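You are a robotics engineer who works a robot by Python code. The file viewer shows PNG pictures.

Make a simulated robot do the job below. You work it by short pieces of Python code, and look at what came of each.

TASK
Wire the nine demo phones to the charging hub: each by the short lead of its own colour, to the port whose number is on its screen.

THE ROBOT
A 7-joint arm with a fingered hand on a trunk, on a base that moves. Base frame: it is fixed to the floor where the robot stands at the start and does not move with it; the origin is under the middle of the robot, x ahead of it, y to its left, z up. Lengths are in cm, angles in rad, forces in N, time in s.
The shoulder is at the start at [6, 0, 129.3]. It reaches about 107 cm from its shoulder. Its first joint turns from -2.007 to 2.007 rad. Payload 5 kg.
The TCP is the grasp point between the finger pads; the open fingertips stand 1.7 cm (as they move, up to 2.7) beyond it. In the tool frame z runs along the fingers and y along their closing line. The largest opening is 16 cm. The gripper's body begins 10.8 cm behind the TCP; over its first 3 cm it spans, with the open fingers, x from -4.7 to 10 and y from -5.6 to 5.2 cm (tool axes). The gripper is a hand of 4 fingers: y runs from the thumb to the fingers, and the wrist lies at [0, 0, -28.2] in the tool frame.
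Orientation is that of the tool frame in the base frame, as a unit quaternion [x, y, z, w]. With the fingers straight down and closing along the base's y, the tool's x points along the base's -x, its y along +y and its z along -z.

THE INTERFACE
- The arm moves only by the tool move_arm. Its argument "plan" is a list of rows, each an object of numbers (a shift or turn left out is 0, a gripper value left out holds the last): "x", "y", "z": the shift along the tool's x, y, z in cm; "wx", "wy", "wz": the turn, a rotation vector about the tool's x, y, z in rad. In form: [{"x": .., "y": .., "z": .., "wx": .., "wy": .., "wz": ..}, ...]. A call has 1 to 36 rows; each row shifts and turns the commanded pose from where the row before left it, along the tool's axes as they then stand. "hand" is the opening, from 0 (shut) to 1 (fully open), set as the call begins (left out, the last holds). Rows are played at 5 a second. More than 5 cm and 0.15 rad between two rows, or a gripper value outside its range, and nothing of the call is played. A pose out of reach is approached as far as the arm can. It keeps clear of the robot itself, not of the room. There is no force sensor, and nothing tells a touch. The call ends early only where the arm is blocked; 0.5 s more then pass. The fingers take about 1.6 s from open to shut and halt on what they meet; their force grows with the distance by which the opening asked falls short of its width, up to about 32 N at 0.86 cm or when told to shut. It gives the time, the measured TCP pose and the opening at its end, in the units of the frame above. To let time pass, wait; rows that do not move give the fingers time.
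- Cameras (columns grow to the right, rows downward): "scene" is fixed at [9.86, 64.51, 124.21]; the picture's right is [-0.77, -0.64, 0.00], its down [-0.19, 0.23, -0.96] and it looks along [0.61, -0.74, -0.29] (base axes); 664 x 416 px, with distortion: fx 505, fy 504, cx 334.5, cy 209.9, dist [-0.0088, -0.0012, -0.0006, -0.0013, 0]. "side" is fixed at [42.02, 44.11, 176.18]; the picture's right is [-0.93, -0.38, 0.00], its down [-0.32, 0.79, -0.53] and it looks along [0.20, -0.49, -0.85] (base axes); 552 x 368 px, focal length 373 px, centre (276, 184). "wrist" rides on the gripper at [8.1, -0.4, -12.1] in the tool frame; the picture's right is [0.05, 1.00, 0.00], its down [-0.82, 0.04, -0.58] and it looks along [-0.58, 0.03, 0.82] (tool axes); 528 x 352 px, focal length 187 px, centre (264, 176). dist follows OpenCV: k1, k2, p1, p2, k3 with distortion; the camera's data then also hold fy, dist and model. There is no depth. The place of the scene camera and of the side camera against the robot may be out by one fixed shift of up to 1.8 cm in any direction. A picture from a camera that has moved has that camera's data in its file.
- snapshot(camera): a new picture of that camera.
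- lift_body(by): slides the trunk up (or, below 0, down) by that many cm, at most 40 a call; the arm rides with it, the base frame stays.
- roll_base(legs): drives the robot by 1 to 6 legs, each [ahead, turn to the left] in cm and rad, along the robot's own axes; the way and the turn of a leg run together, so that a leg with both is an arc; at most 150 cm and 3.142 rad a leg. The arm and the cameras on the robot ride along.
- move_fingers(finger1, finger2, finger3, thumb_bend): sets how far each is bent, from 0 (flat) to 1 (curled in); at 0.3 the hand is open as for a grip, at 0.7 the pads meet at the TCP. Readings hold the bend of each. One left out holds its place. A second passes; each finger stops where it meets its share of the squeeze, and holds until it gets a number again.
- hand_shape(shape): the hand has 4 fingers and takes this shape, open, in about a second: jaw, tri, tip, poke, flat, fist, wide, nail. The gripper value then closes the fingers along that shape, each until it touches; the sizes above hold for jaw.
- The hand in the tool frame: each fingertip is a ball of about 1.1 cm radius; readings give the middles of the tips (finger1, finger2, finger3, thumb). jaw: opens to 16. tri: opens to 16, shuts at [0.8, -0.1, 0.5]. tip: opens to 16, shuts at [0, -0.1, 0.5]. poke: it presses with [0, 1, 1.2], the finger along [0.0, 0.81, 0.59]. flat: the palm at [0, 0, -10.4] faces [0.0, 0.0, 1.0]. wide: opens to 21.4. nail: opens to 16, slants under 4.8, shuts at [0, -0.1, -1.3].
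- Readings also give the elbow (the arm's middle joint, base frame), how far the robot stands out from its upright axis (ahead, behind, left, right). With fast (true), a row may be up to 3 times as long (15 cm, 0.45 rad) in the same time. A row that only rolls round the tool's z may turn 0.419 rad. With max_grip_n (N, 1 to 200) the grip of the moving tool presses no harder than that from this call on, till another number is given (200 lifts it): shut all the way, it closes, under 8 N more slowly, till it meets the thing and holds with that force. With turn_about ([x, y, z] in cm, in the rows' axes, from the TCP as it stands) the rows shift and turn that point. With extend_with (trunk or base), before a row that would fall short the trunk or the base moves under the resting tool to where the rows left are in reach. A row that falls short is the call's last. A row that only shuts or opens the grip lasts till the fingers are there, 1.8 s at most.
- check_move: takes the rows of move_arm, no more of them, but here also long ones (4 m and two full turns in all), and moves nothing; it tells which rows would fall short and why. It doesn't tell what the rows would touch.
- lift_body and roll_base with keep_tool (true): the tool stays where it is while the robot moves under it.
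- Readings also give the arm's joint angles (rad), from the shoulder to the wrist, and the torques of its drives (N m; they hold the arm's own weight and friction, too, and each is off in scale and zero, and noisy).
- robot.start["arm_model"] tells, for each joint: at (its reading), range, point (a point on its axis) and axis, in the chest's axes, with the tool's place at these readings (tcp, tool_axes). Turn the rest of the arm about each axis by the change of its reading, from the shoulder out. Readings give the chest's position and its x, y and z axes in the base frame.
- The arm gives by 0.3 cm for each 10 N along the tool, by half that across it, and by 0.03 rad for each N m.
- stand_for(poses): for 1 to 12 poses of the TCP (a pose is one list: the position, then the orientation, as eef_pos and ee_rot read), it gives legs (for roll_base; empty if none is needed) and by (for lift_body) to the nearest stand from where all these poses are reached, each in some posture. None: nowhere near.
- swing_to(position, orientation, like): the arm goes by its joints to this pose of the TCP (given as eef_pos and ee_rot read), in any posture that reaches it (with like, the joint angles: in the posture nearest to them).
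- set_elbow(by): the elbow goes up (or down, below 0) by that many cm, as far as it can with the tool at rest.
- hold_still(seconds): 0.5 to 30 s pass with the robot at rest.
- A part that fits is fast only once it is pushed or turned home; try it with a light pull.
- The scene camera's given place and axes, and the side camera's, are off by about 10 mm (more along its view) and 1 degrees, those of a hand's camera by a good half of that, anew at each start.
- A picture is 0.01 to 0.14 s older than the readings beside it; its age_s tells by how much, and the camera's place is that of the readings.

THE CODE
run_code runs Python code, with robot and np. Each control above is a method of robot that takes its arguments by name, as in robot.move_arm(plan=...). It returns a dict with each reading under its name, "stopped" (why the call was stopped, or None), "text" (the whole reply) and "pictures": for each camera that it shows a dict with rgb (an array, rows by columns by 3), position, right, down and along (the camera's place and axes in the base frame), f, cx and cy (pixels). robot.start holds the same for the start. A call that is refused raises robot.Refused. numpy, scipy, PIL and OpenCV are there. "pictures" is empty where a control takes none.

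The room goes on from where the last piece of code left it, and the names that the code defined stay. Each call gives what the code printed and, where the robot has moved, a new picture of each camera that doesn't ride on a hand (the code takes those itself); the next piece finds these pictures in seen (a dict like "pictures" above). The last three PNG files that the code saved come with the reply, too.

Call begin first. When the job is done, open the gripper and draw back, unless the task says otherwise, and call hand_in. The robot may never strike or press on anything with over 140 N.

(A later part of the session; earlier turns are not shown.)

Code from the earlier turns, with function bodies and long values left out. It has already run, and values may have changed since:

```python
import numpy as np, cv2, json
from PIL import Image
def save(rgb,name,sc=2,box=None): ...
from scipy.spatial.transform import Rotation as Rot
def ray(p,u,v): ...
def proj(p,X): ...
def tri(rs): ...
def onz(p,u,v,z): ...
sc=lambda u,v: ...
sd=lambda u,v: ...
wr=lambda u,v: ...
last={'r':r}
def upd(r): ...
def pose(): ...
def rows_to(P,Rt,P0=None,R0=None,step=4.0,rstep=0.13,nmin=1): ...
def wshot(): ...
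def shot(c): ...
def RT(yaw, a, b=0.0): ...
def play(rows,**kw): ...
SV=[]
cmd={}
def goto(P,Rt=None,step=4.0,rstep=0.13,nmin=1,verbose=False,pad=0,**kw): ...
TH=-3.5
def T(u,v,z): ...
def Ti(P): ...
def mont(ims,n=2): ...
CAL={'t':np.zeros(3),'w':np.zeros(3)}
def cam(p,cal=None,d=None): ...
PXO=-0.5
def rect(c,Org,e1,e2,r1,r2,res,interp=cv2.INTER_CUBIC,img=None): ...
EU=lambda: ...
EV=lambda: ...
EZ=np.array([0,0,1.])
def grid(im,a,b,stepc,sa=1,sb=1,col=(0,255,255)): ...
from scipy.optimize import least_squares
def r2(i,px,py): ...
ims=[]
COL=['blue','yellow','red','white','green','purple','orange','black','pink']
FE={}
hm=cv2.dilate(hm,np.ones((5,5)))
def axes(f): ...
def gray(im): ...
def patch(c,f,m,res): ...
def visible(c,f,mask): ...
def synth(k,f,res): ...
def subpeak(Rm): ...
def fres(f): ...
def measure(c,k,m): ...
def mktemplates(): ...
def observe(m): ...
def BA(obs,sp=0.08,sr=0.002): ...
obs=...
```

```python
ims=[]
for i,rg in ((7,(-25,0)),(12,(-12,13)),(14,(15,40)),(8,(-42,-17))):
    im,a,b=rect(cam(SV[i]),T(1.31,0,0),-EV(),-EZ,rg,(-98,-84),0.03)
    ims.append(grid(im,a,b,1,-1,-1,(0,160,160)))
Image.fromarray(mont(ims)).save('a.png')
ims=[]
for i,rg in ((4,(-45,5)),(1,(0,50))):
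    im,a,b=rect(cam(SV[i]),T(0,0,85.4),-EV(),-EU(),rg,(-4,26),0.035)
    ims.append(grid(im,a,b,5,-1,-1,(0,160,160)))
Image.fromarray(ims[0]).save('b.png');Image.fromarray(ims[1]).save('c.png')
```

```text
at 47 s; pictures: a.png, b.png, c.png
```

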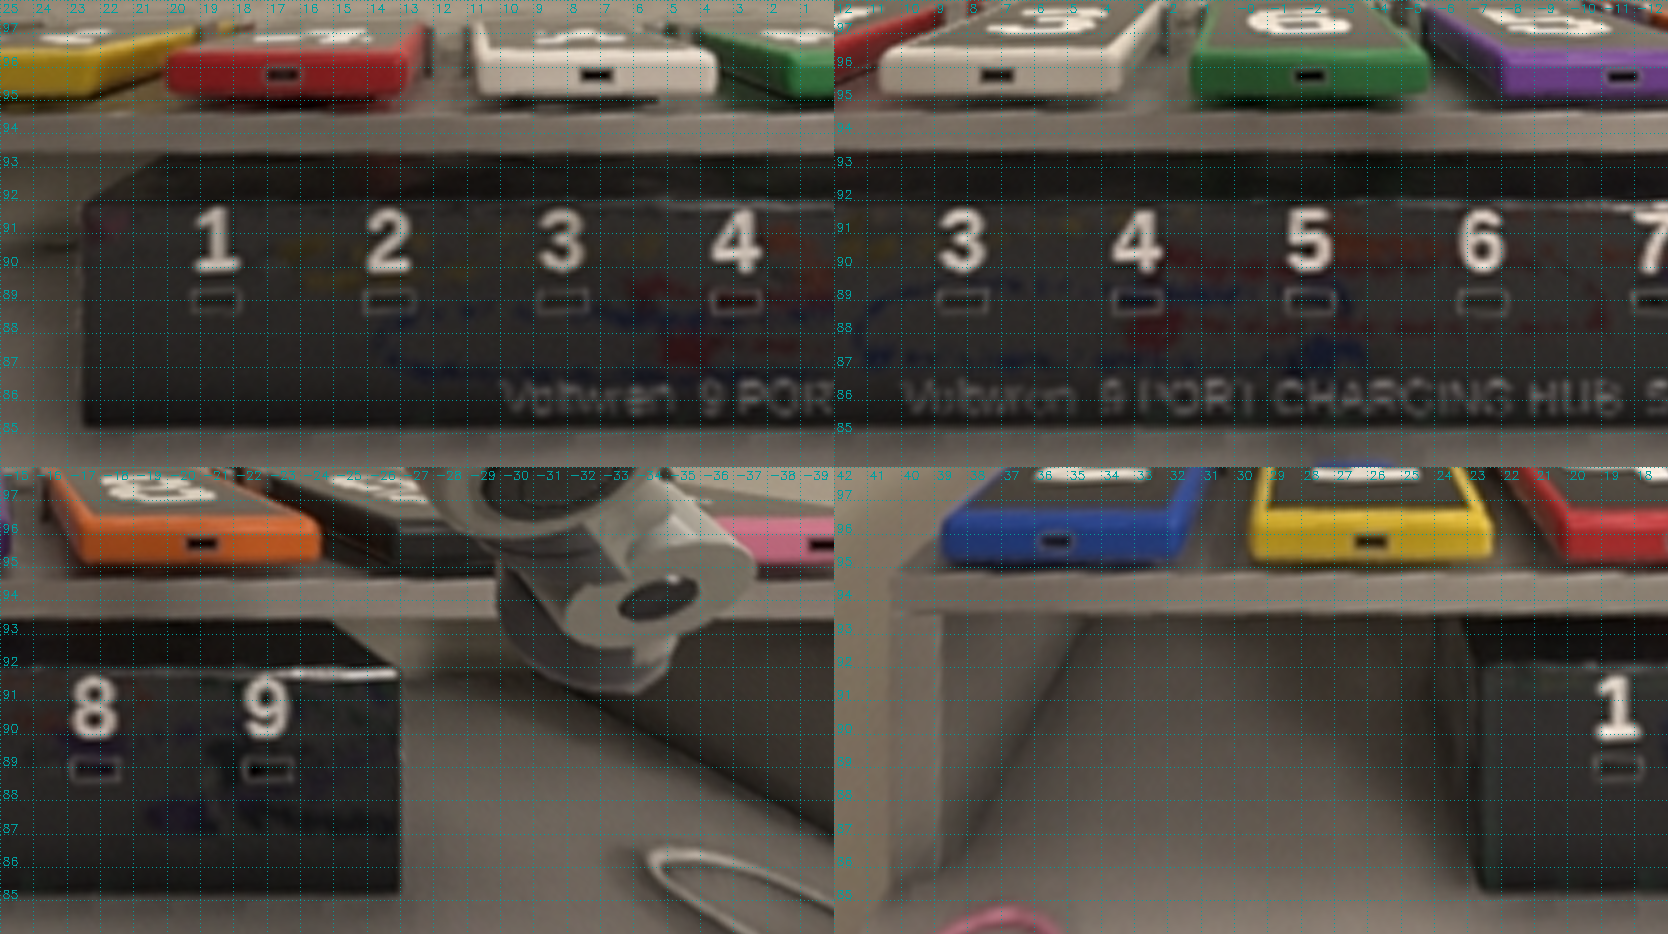

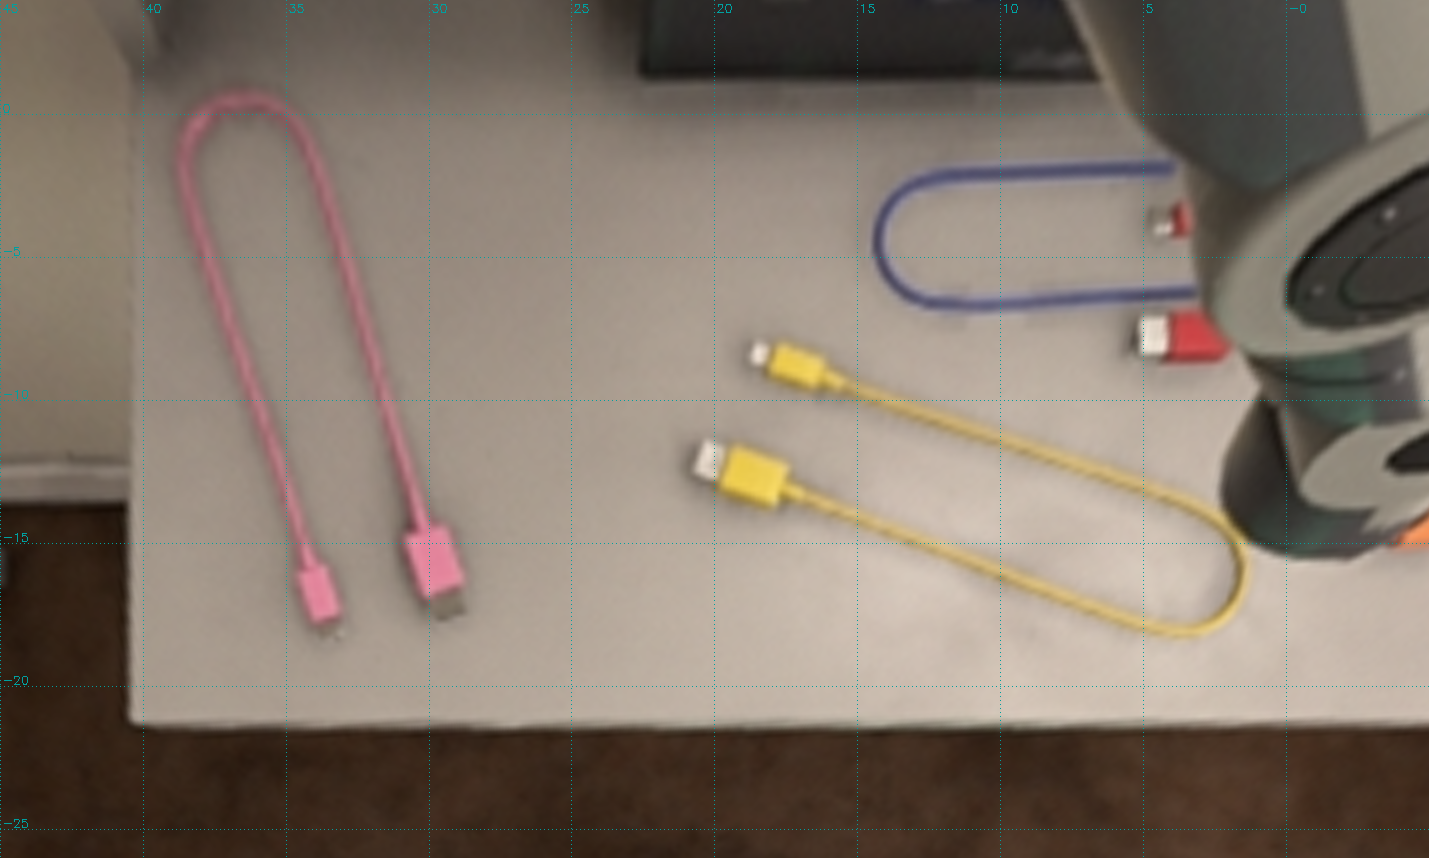

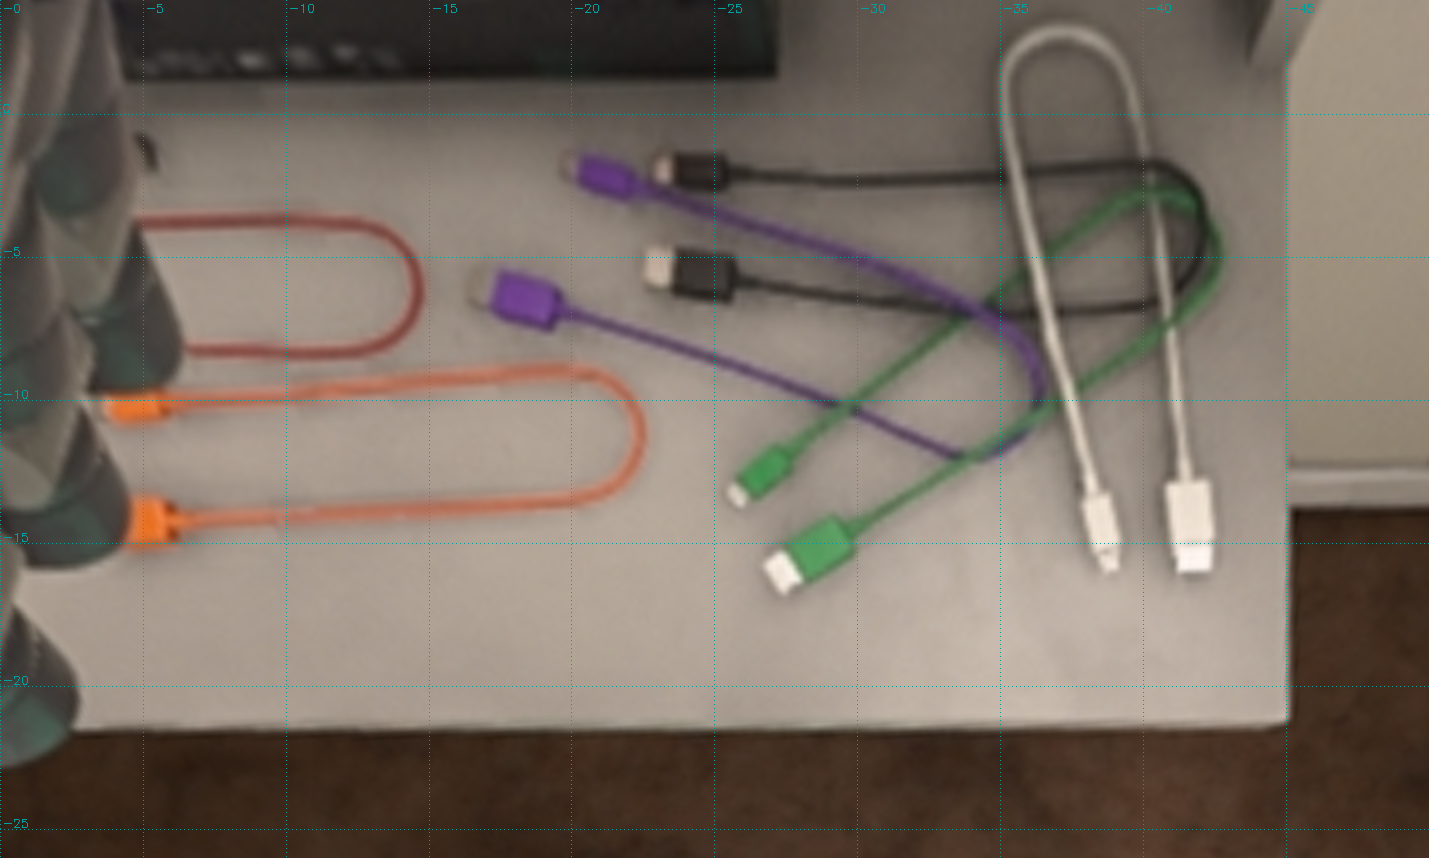

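```python
ZT=85.2
goto([55,-20,116],RT(0,0))
r=upd(robot.hand_shape(shape='nail'))
goto([50,20,118],RT(-20,0),hand=0.12)
goto([27,43,119],RT(-50,0),verbose=True,pad=3)
print(last['r']['fingertips'],last['r']['gripper_width'])
p=shot('scene');save(p['rgb'],'a.png',2.4)
w=wshot();save(w['rgb'],'b.png',8,(180,130,370,230))
```

```text
at [ 27.32  42.87 119.15] err [ 0.32 -0.13  0.15] rot err(deg) [ 0.16 -0.2   0.2 ] q [-0.194, 0.45, 1.119, 1.923, -0.81, 1.243, 0.464]
[[2.99, 12.51, -1.57], [-0.07, 1.96, -1.25], [-3.03, 12.19, -1.25], [0.01, -2.28, -1.35]] 1.82
at 56 s; pictures: scene, side, a.png, b.png
```

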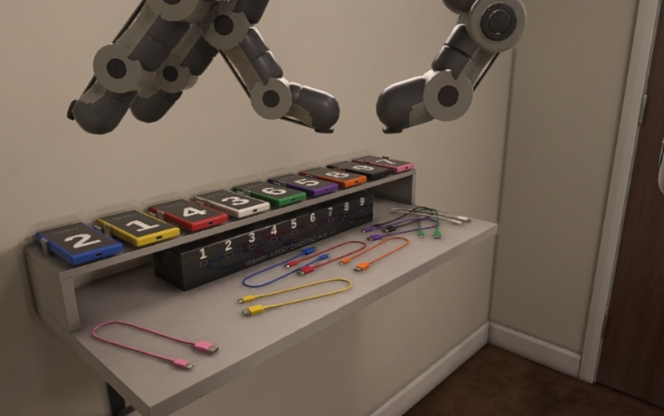

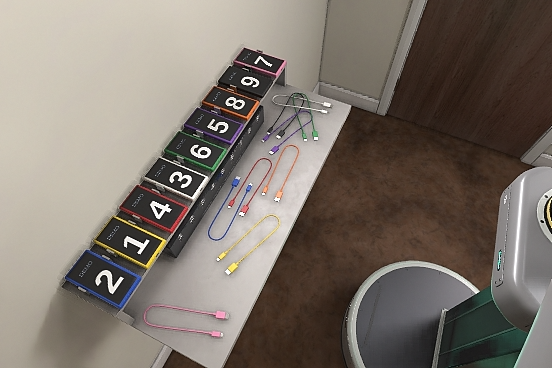

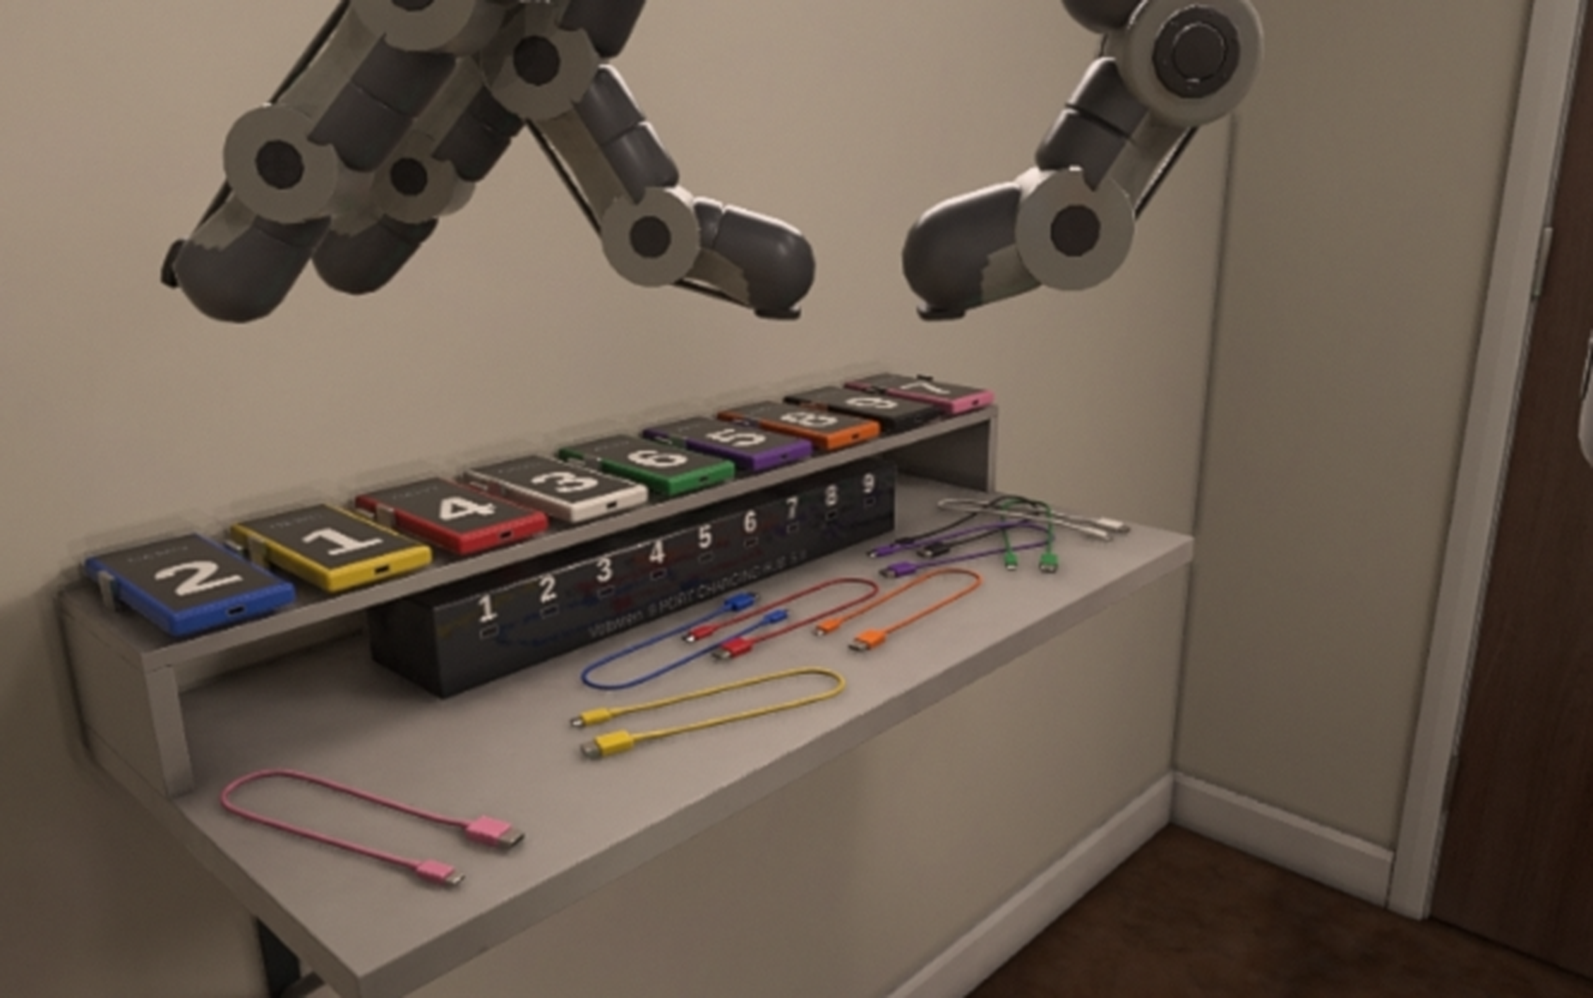

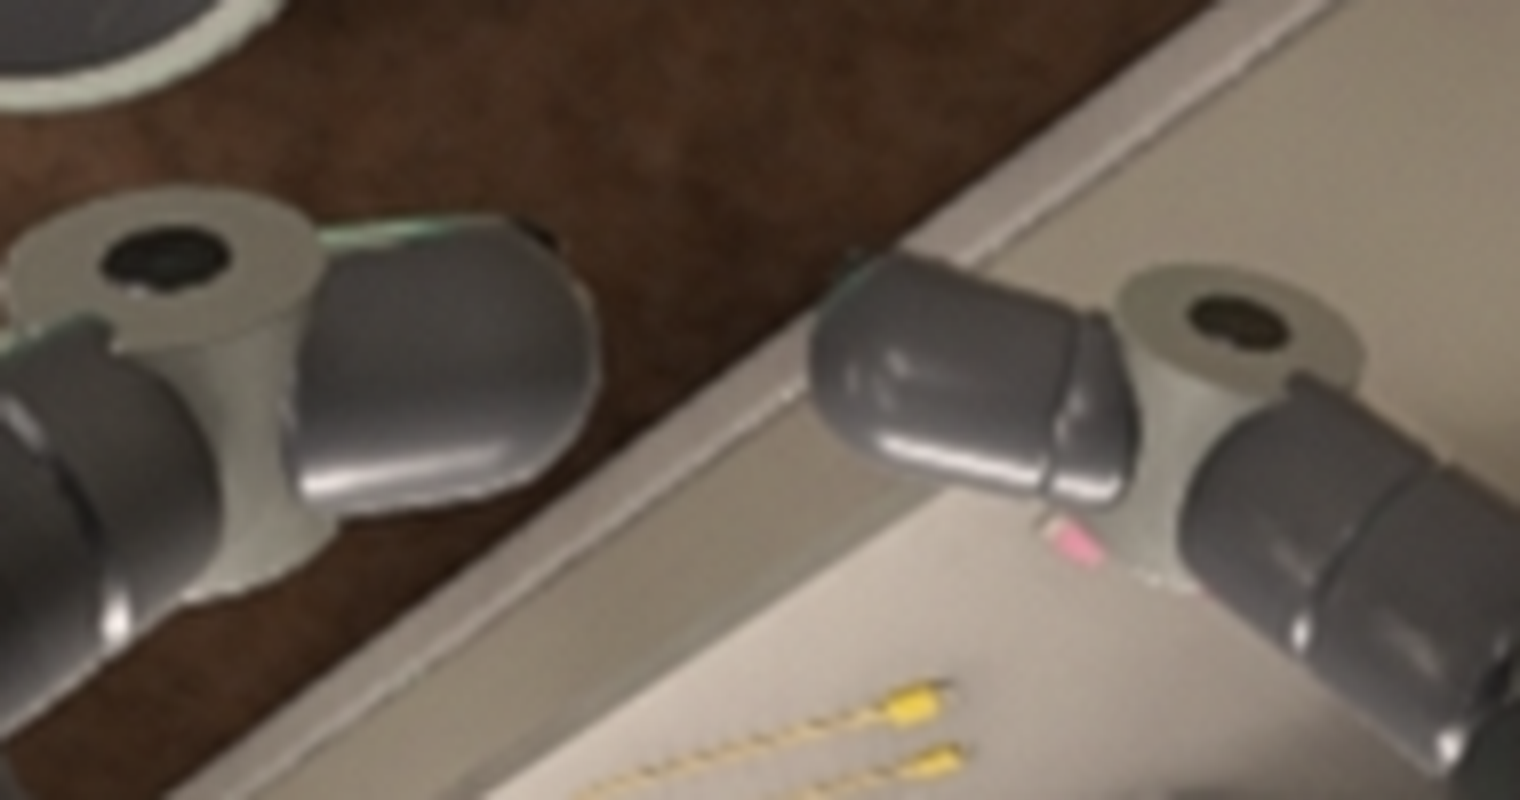

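```python
def crop_at(p,X,hw,hh):
    u,v=proj(p,X);u,v=int(u),int(v)
    im=np.pad(p['rgb'],((300,300),(300,300),(0,0)))
    return im[300+v-hh:300+v+hh,300+u-hw:300+u+hw]
ims=[]
goto([24,47,117.5],RT(-50,0),pad=2);p=shot('scene');ims.append(crop_at(p,pose()[0]+[0,0,2],130,90))
goto([24,47,117.5],RT(-50,-35),pad=2);p=shot('scene');ims.append(crop_at(p,pose()[0]+[0,0,2],130,90))
goto([26,45,117.5],RT(-10,0),pad=2);p=shot('scene');ims.append(crop_at(p,pose()[0]+[0,0,2],130,90))
goto([26,45,117.5],RT(-50,0),pad=2)
for i in range(4): r=upd(robot.move_fingers(finger1=1.0))
print(r['fingertips'],r['bend'])
p=shot('scene');ims.append(crop_at(p,pose()[0]+[0,0,3],130,90))
save(mont(ims),'a.png',3)
w=wshot();save(w['rgb'],'b.png',2)
```

```text
[[3.05, -2.67, -4.18], [-0.07, 1.96, -1.25], [-3.03, 12.19, -1.25], [-0.04, -2.18, -1.39]] [0.96, 0.71, 0.03, 0.52]
at 68 s; pictures: scene, side, a.png, b.png
```

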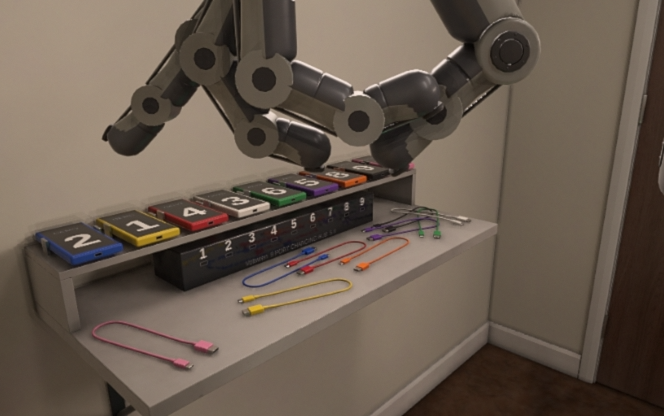

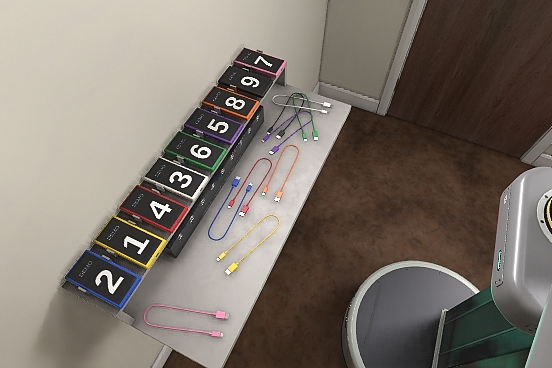

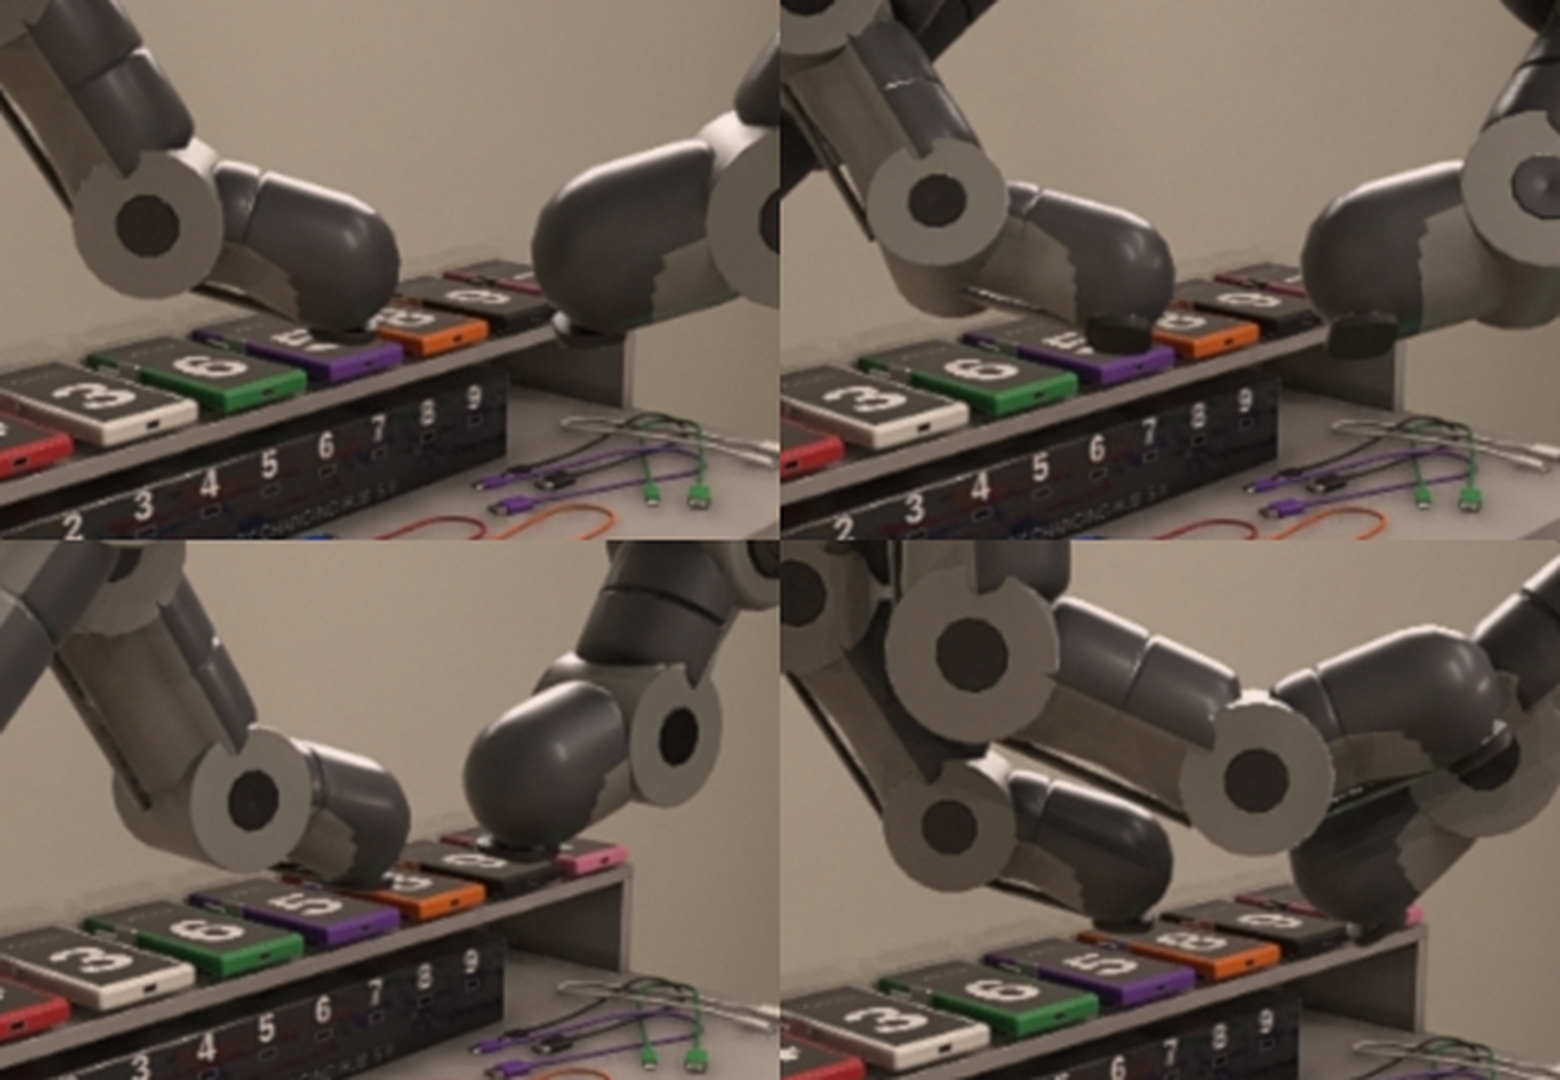

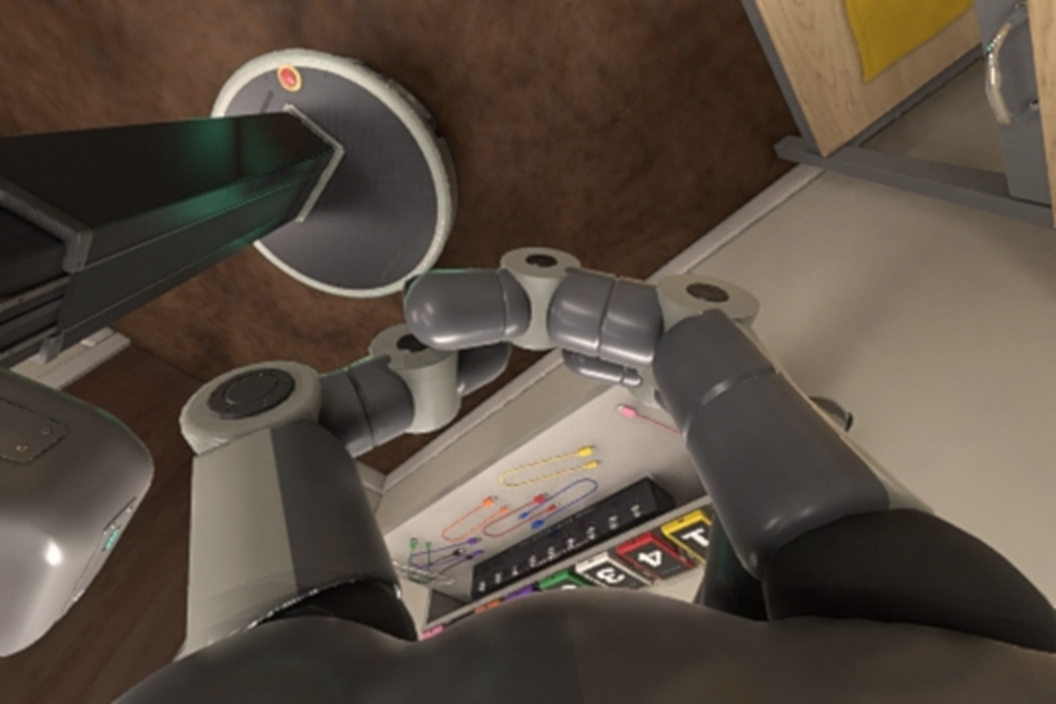

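```python
r=upd(robot.hand_shape(shape='tip'));r=upd(robot.hold_still(seconds=2.5));print(r['fingertips'],r['bend'])
ims=[];ws=[]
goto([27,44,118.5],RT(-50,0),pad=8,hand=0.1);r=last['r'];print(r['fingertips'],r['bend'],r['gripper_width'])
p=shot('scene');ims.append(crop_at(p,pose()[0]+[0,0,2],170,110));ws.append(wshot())
for i in range(4): r=upd(robot.move_fingers(finger3=1.0))
print(r['fingertips'],r['bend'])
p=shot('scene');ims.append(crop_at(p,pose()[0]+[0,0,2],170,110));ws.append(wshot())
r=upd(robot.move_fingers(finger2=0.6,thumb_bend=0.6));print(r['fingertips'],r['bend'])
p=shot('scene');ims.append(crop_at(p,pose()[0]+[0,0,2],170,110));ws.append(wshot())
r=upd(robot.move_fingers(finger2=0.68,thumb_bend=0.68));print(r['fingertips'],r['bend'])
p=shot('scene');ims.append(crop_at(p,pose()[0]+[0,0,2],170,110));ws.append(wshot())
save(mont(ims),'a.png',2.3);save(mont([w['rgb'] for w in ws]),'b.png',1.5)
```

```text
[[2.98, 12.49, -1.52], [-0.01, 9.07, 0.61], [-3.02, 12.18, -1.19], [0.04, -9.32, 0.37]] [0.02, 0.3, 0.02, 0.3]
[[2.98, 12.49, -1.52], [-0.05, 2.2, 0.62], [-2.91, 12.04, -1.14], [0.04, -3.87, 0.39]] [0.02, 0.64, 0.04, 0.57] 3.8
[[2.98, 12.49, -1.52], [-0.04, 1.92, 0.69], [-2.96, -2.63, -3.2], [-0.02, -2.64, 0.44]] [0.02, 0.66, 0.91, 0.63]
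[[2.98, 12.49, -1.52], [0.03, 2.98, 0.61], [-3.0, -2.49, -5.19], [0.0, -3.28, 0.28]] [0.02, 0.6, 1.0, 0.6]
[[2.98, 12.49, -1.52], [0.01, 1.55, 0.59], [-3.08, -2.52, -5.31], [-0.05, -1.66, 0.36]] [0.02, 0.68, 1.0, 0.68]
at 81 s; pictures: scene, side, a.png, b.png
```

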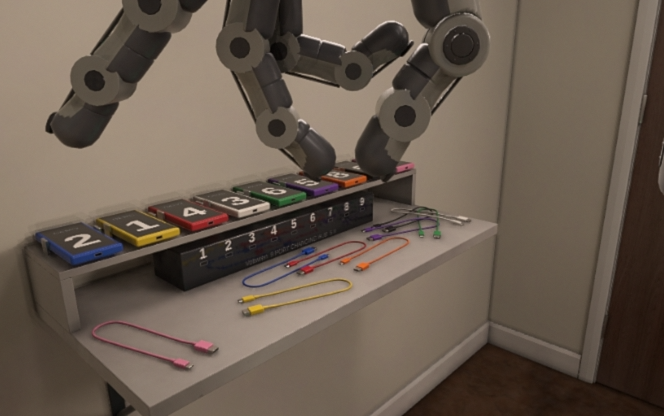

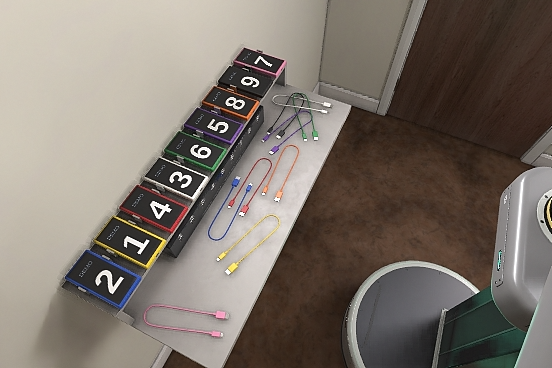

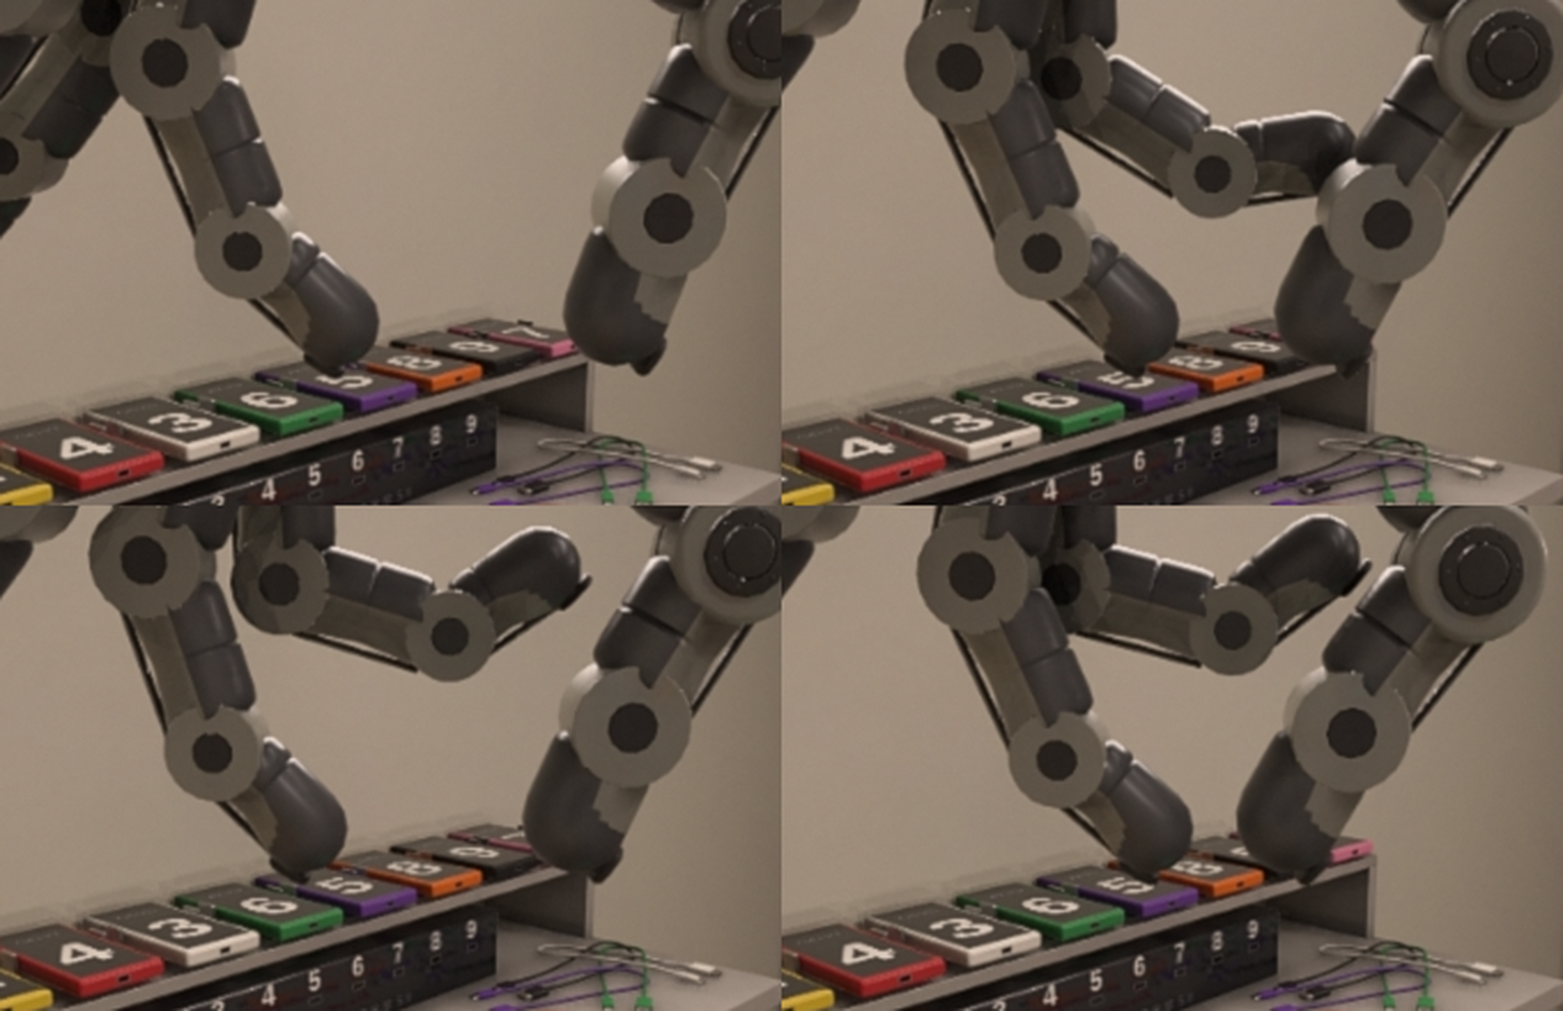

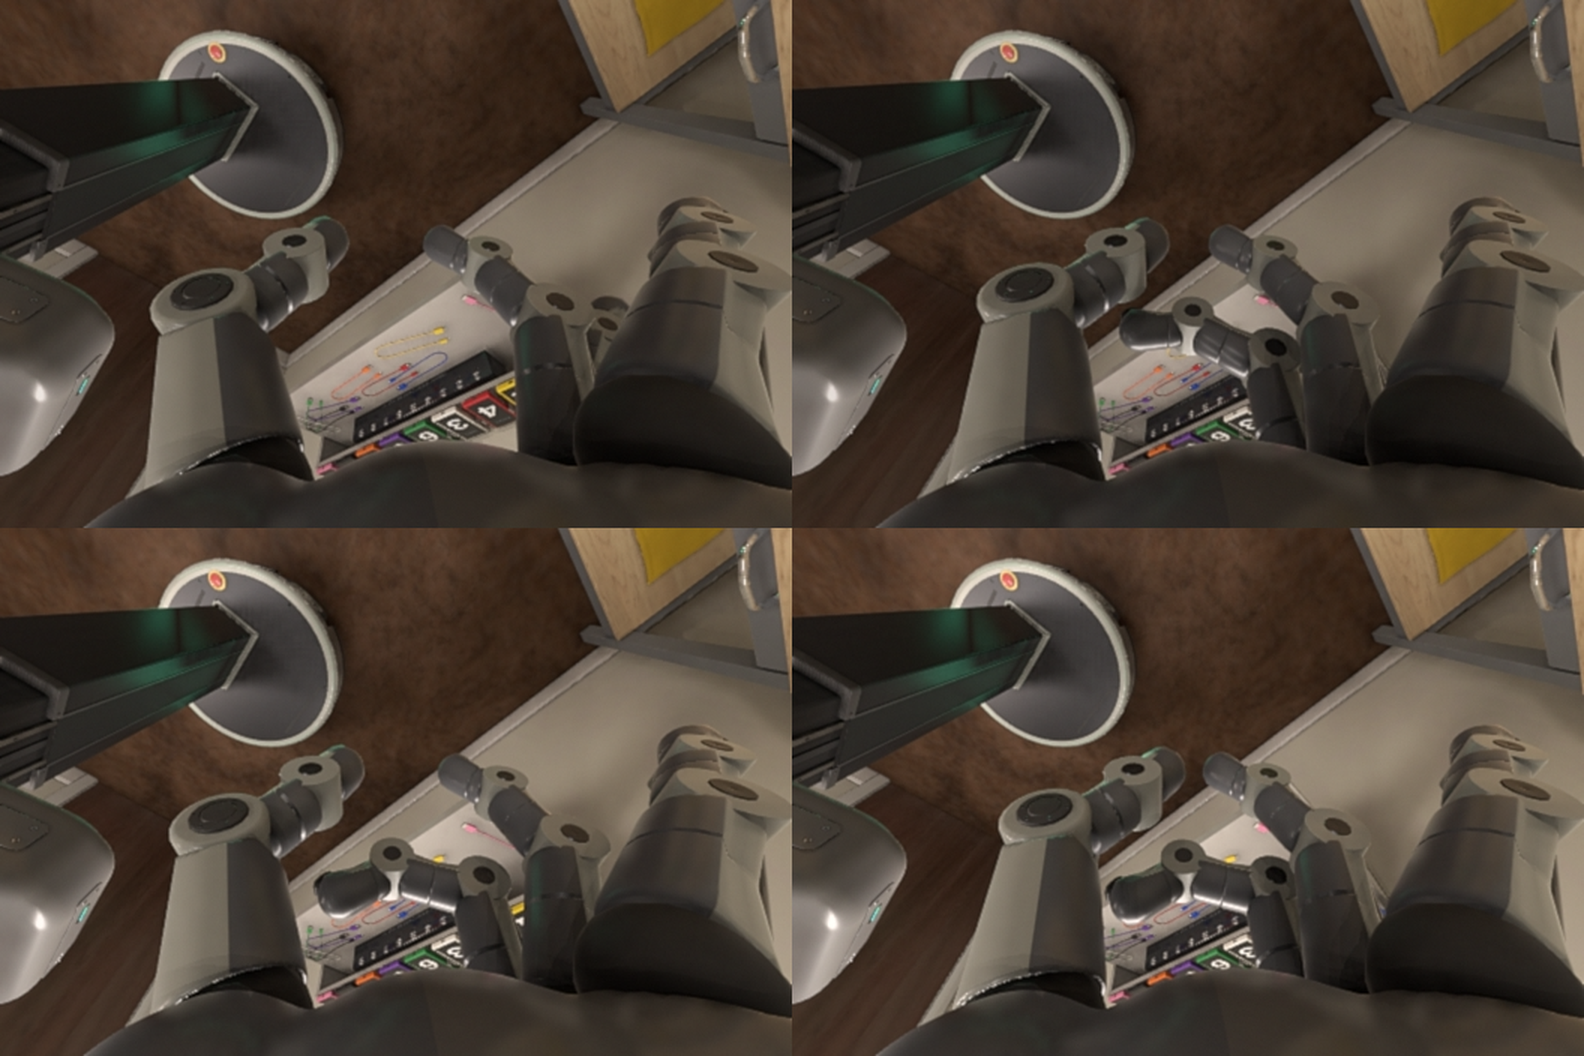

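```python
r=upd(robot.move_fingers(finger2=0.62,thumb_bend=0.62))
goto([45,25,122],RT(0,0))
r=upd(robot.lift_body(by=-14));cmd['P']=cmd['P']+[0,0,-14];print(r['eef_pos'],r['chest position'])
BT=np.array([0,-0.08,0.5])   # middle between the ball centres, tool frame
def gotoB(B,Rt=None,**kw):
    if Rt is None: Rt=cmd['R']
    return goto(np.array(B)-Rt.apply(BT),Rt,**kw)
def Bnow():
    p,R=pose();return p+R.apply(BT)
gotoB(T(-12.6,18.6,ZT+12),RT(TH+73,10),verbose=True,pad=1);Y=[wshot()]
gotoB(T(-12.6,18.6,ZT+5),RT(TH+73,0),verbose=True,pad=1);Y.append(wshot())
gotoB(T(-12.6,18.6,ZT+4),RT(TH+73,33),verbose=True,pad=1);Y.append(wshot())
print(last['r']['fingertips'])
save(mont([w['rgb'][::-1,::-1] for w in Y[1:]]),'a.png',1.5)
ims=[]
for w in Y:
    im,a,b=rect(cam(w),T(0,0,ZT+0.8),-EV(),-EU(),(-23,-13),(7,16),0.02);ims.append(grid(im,a,b,1,-1,-1,(0,160,160)))
Image.fromarray(mont(ims,3)).save('b.png')
```

```text
[45.14, 25.1, 108.38] [-0.02, 0.04, 115.54]
at [64.85 19.45 97.89] err [0.1  0.17 0.2 ] rot err(deg) [ 0.28 -0.14  0.05] q [0.515, 0.993, 1.229, 1.607, -1.271, 1.29, -2.274]
at [65.06 19.64 90.86] err [0.28 0.28 0.16] rot err(deg) [-0.03 -0.16 -0.28] q [0.328, 1.059, 1.061, 1.511, -1.368, 1.375, -2.246]
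at [64.85 19.32 90.17] err [0.16 0.21 0.55] rot err(deg) [ 0.12 -0.26 -0.22] q [0.789, 1.264, 1.292, 1.84, -1.328, 0.785, -2.147]
[[2.98, 12.49, -1.52], [-0.09, 2.63, 0.56], [-3.08, -2.52, -5.31], [-0.01, -2.94, 0.42]]
at 91 s; pictures: scene, side, a.png, b.png
```

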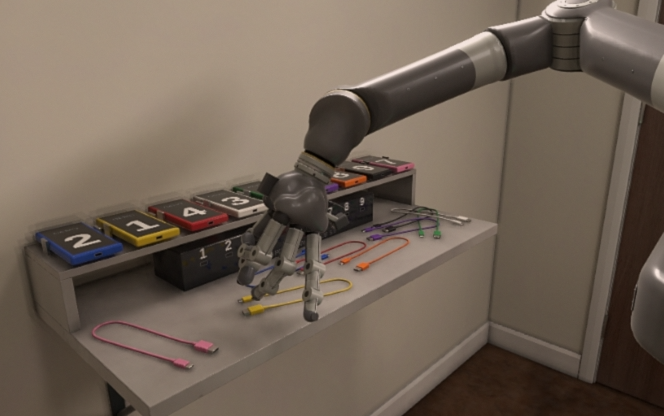

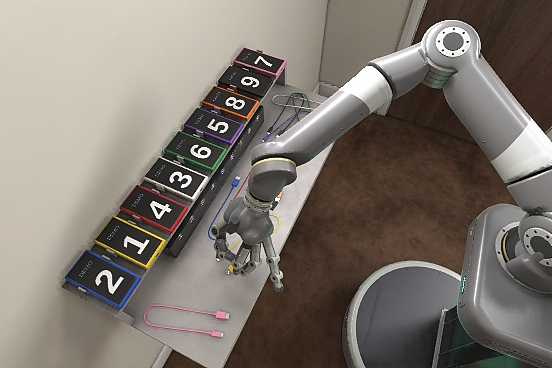

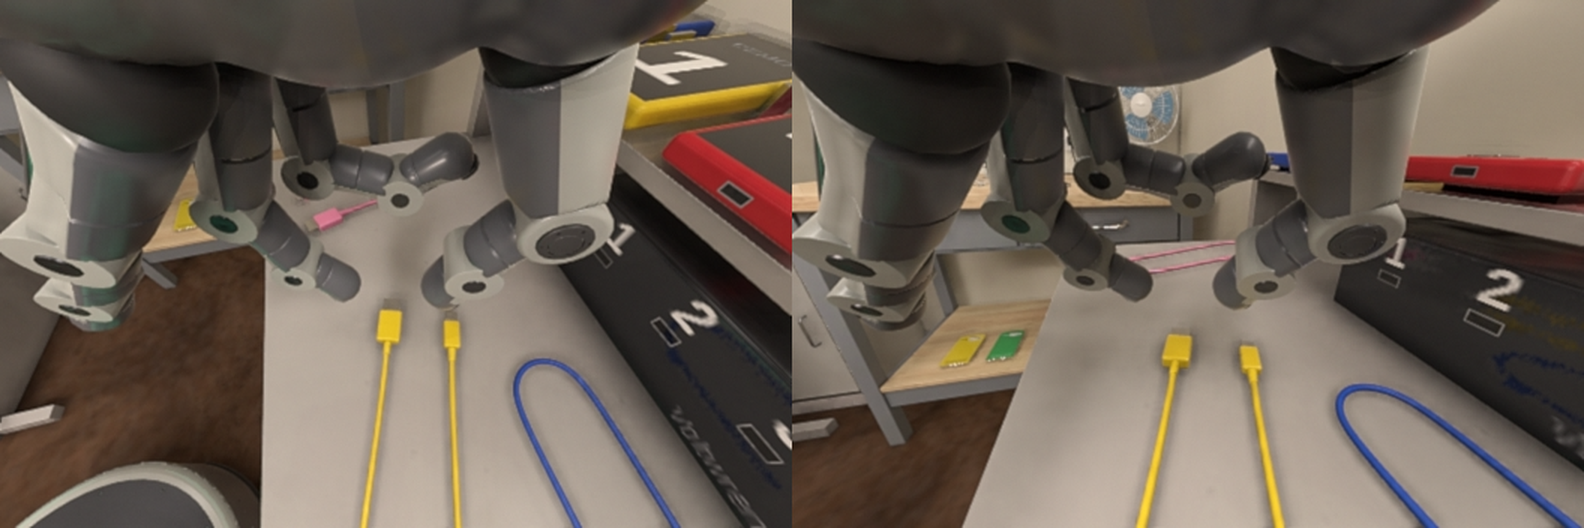

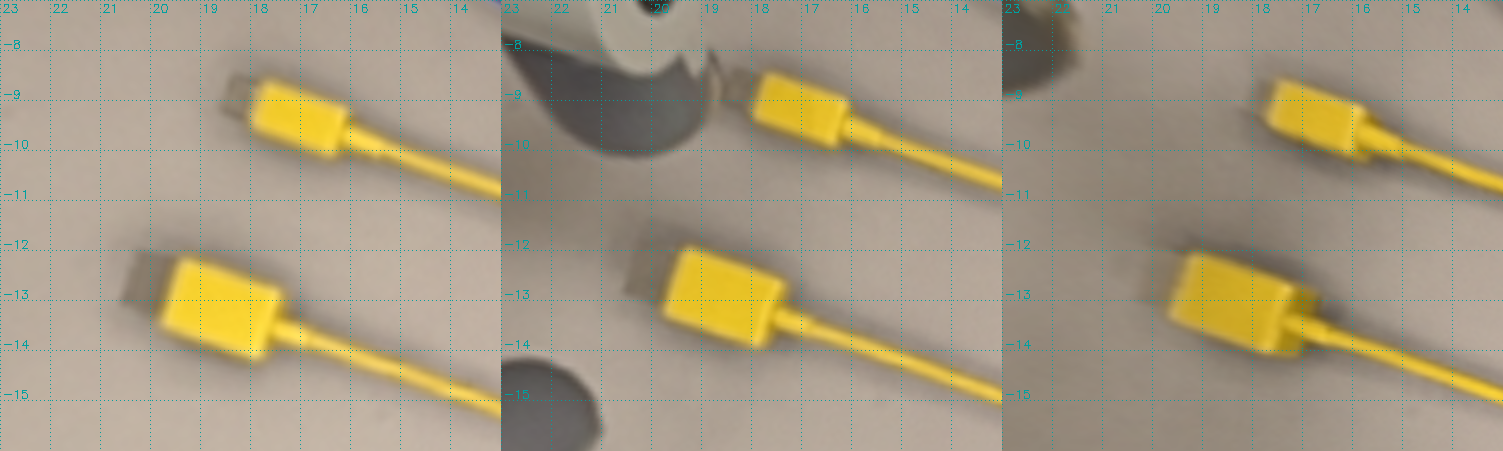

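```python
AM=robot.start['arm_model']
def fk(q):
    Rr=Rot.identity();t=np.zeros(3);pts=[];axs=[]
    for i in range(7):
        p=Rr.apply(AM['point'][i])+t;a=Rr.apply(AM['axis'][i]);a/=np.linalg.norm(a)
        pts.append(p);axs.append(a)
        Q=Rot.from_rotvec(a*(q[i]-AM['at'][i]));Rr=Q*Rr;t=Q.apply(t-p)+p
    return Rr.apply(AM['tcp'])+t,Rr*Rot.from_matrix(np.array(AM['tool_axes']).T),np.array(pts),np.array(axs)
def force(tau0,r=None):
    # force of the hand on the world (N), table axes
    r=r or last['r'];tcp,_,pts,axs=fk(r['joint angles'])
    J=np.cross(axs,(tcp-pts)/100)
    F=np.linalg.lstsq(J,np.array(r['joint torques'])-tau0,rcond=None)[0]
    F=np.array(r['chest axes']).T@F
    return np.array([F@EU(),F@EV(),F[2]])
def tq(): return np.array(last['r']['joint torques'])
BOX={'table':((-21.5,18,-45.1,40.5,ZT-2,ZT)),'hub':(1.3,9,-27.05,22.55,ZT,91.9),'shelf':(1.6,18,-45.1,40.5,93.6,94.8),'phones':(1.3,18,-43.4,39,94.8,96.6),
     'legL':(1.6,18,39,40.5,ZT,94),'legR':(1.6,18,-45.1,-43.6,ZT,94),'wall':(17,30,-200,200,0,300)}
def handpts(f1='flat',f3='curl',half=2.6):
    L=[]
    def chain(nm,ps):
        for (a,ra),(b,rb) in zip(ps[:-1],ps[1:]):
            for t in np.linspace(0,1,5): L.append((nm,np.array(a)*(1-t)+np.array(b)*t,ra*(1-t)+rb*t))
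    chain('thumb',[((0,-half-0.3,0.4),1.2),((0,-half-1.3,-2.0),1.4),((0,-half*0.6-4.7,-5.6),1.8),((0,-4.5,-11),2.2)])
    chain('f2',[((0,half,0.6),1.1),((0,half+1.6,-1.2),1.25),((0,half*0.5+4,-5),1.4),((0,3.8,-10),1.5)])
    for nm,x,m in(('f1',3,f1),('f3',-3,f3)):
        if m=='flat': chain(nm,[((x,12.5,-1.55),1.1),((x,11.2,-3.6),1.25),((x,8.7,-6.6),1.4),((x,4,-10),1.5)])
        else: chain(nm,[((x,-2.5,-5.3),1.1),((x,0,-3.4),1.25),((x,3.9,-4.7),1.4),((x,3.8,-10),1.5)])
    for x in(-2.2,2.5):
        for y in(-3,3): chain('palm',[((x,y,-13),2.7),((x*.6,y*.6,-17),2.7)])
    chain('cam',[((8.1,-2,-12.6),1.9),((8.1,1.2,-12.6),1.9)])
    chain('wrist',[((0,0,-17),4),((0,0,-22),4.5),((0,0,-28),6.5)])
    return L
def clear(B,Rt,show=True,**kw):
    L=handpts(**kw);P=Ti(np.array(B)+Rt.apply(np.array([l[1] for l in L])-BT));rr=np.array([l[2] for l in L]);out={}
    for bn,b in BOX.items():
        lo=np.array(b[0::2]);hi=np.array(b[1::2])
        d=np.linalg.norm(np.maximum(0,np.maximum(lo-P,P-hi)),axis=1)-rr
        for l,dd in zip(L,d):
            k=l[0]+'/'+bn;out[k]=min(out.get(k,99),dd)
    o={k:round(float(v),2) for k,v in sorted(out.items(),key=lambda kv:kv[1]) if v<1.5}
    if show: print('clear',o)
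    return o
def dirv(yaw): return np.cos(np.radians(yaw))*EU()+np.sin(np.radians(yaw))*EV()
C0=T(-13.0,18.55,0);yaw=71
G=C0-0.45*dirv(yaw);Rg=RT(TH+yaw,38,1.5)
clear(G+[0,0,ZT+1.15],Rg)
clear(T(1.3-1.45,18.5,88.96+0.7),RT(TH,38,1.5),half=1.8);clear(T(1.3-1.45,2.9,88.96+0.7),RT(TH,38,1.5),half=1.8)
r=upd(robot.move_fingers(finger1=0.0,finger2=0.63,thumb_bend=0.63))
gotoB(G+[0,0,ZT+3],Rg,pad=1)
off=Bnow()-(G+[0,0,ZT+3]);print(off)
gotoB(G+[0,0,ZT+2],Rg,pad=1);t0=tq()
off=(off+Bnow()-(G+[0,0,ZT+2]))/2;print(off)
for h in (1.7,1.5,1.35,1.2,1.05):
    gotoB(G+[0,0,ZT+h]-off,Rg);r=last['r']
    print(h,Ti(Bnow())-Ti(G)-[0,0,ZT],force(t0),r['fingertips'][1],r['fingertips'][3])
    if force(t0)[2]<-6: break
w=wshot();save(w['rgb'][::-1,::-1],'a.png',7,(160,140,370,260))
```

```text
clear {'thumb/table': -0.05, 'f2/table': 0.04}
clear {'f3/phones': 0.25, 'f2/hub': 0.29, 'thumb/hub': 0.31, 'f3/shelf': 0.54}
clear {'f3/phones': 0.25, 'f2/hub': 0.29, 'thumb/hub': 0.31, 'f3/shelf': 0.54}
[0.06 0.12 0.37]
[0.11 0.22 0.33]
1.7 [0.18 0.01 1.79] [-1.9  -0.48  1.09] [-0.01, 2.5, 0.6] [0.03, -2.72, 0.36]
at [64.28 18.77 87.23] err [0.28 0.36 0.46] rot err(deg) [ 0.22 -0.24 -0.26] q [0.846, 1.342, 1.257, 1.881, -1.344, 0.658, -2.105]
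1.5 [0.17 0.15 1.64] [-0.64  0.25 -0.63] [-0.01, 2.5, 0.6] [0.03, -2.72, 0.36]
1.35 [0.08 0.04 1.44] [-0.35  0.4  -0.76] [-0.01, 2.5, 0.6] [0.03, -2.72, 0.36]
1.2 [0.06 0.01 1.4 ] [-3.53 -2.13 -1.98] [-0.01, 2.5, 0.6] [0.03, -2.72, 0.36]
at [64.31 18.68 87.02] err [0.31 0.27 0.7 ] rot err(deg) [ 0.29 -0.81 -0.2 ] q [0.848, 1.344, 1.251, 1.885, -1.349, 0.646, -2.103]
1.05 [0.21 0.06 1.43] [-1.97 -1.29 -8.09] [-0.01, 2.5, 0.6] [0.01, -2.62, 0.4]
at 97 s; pictures: scene, side, a.png
```

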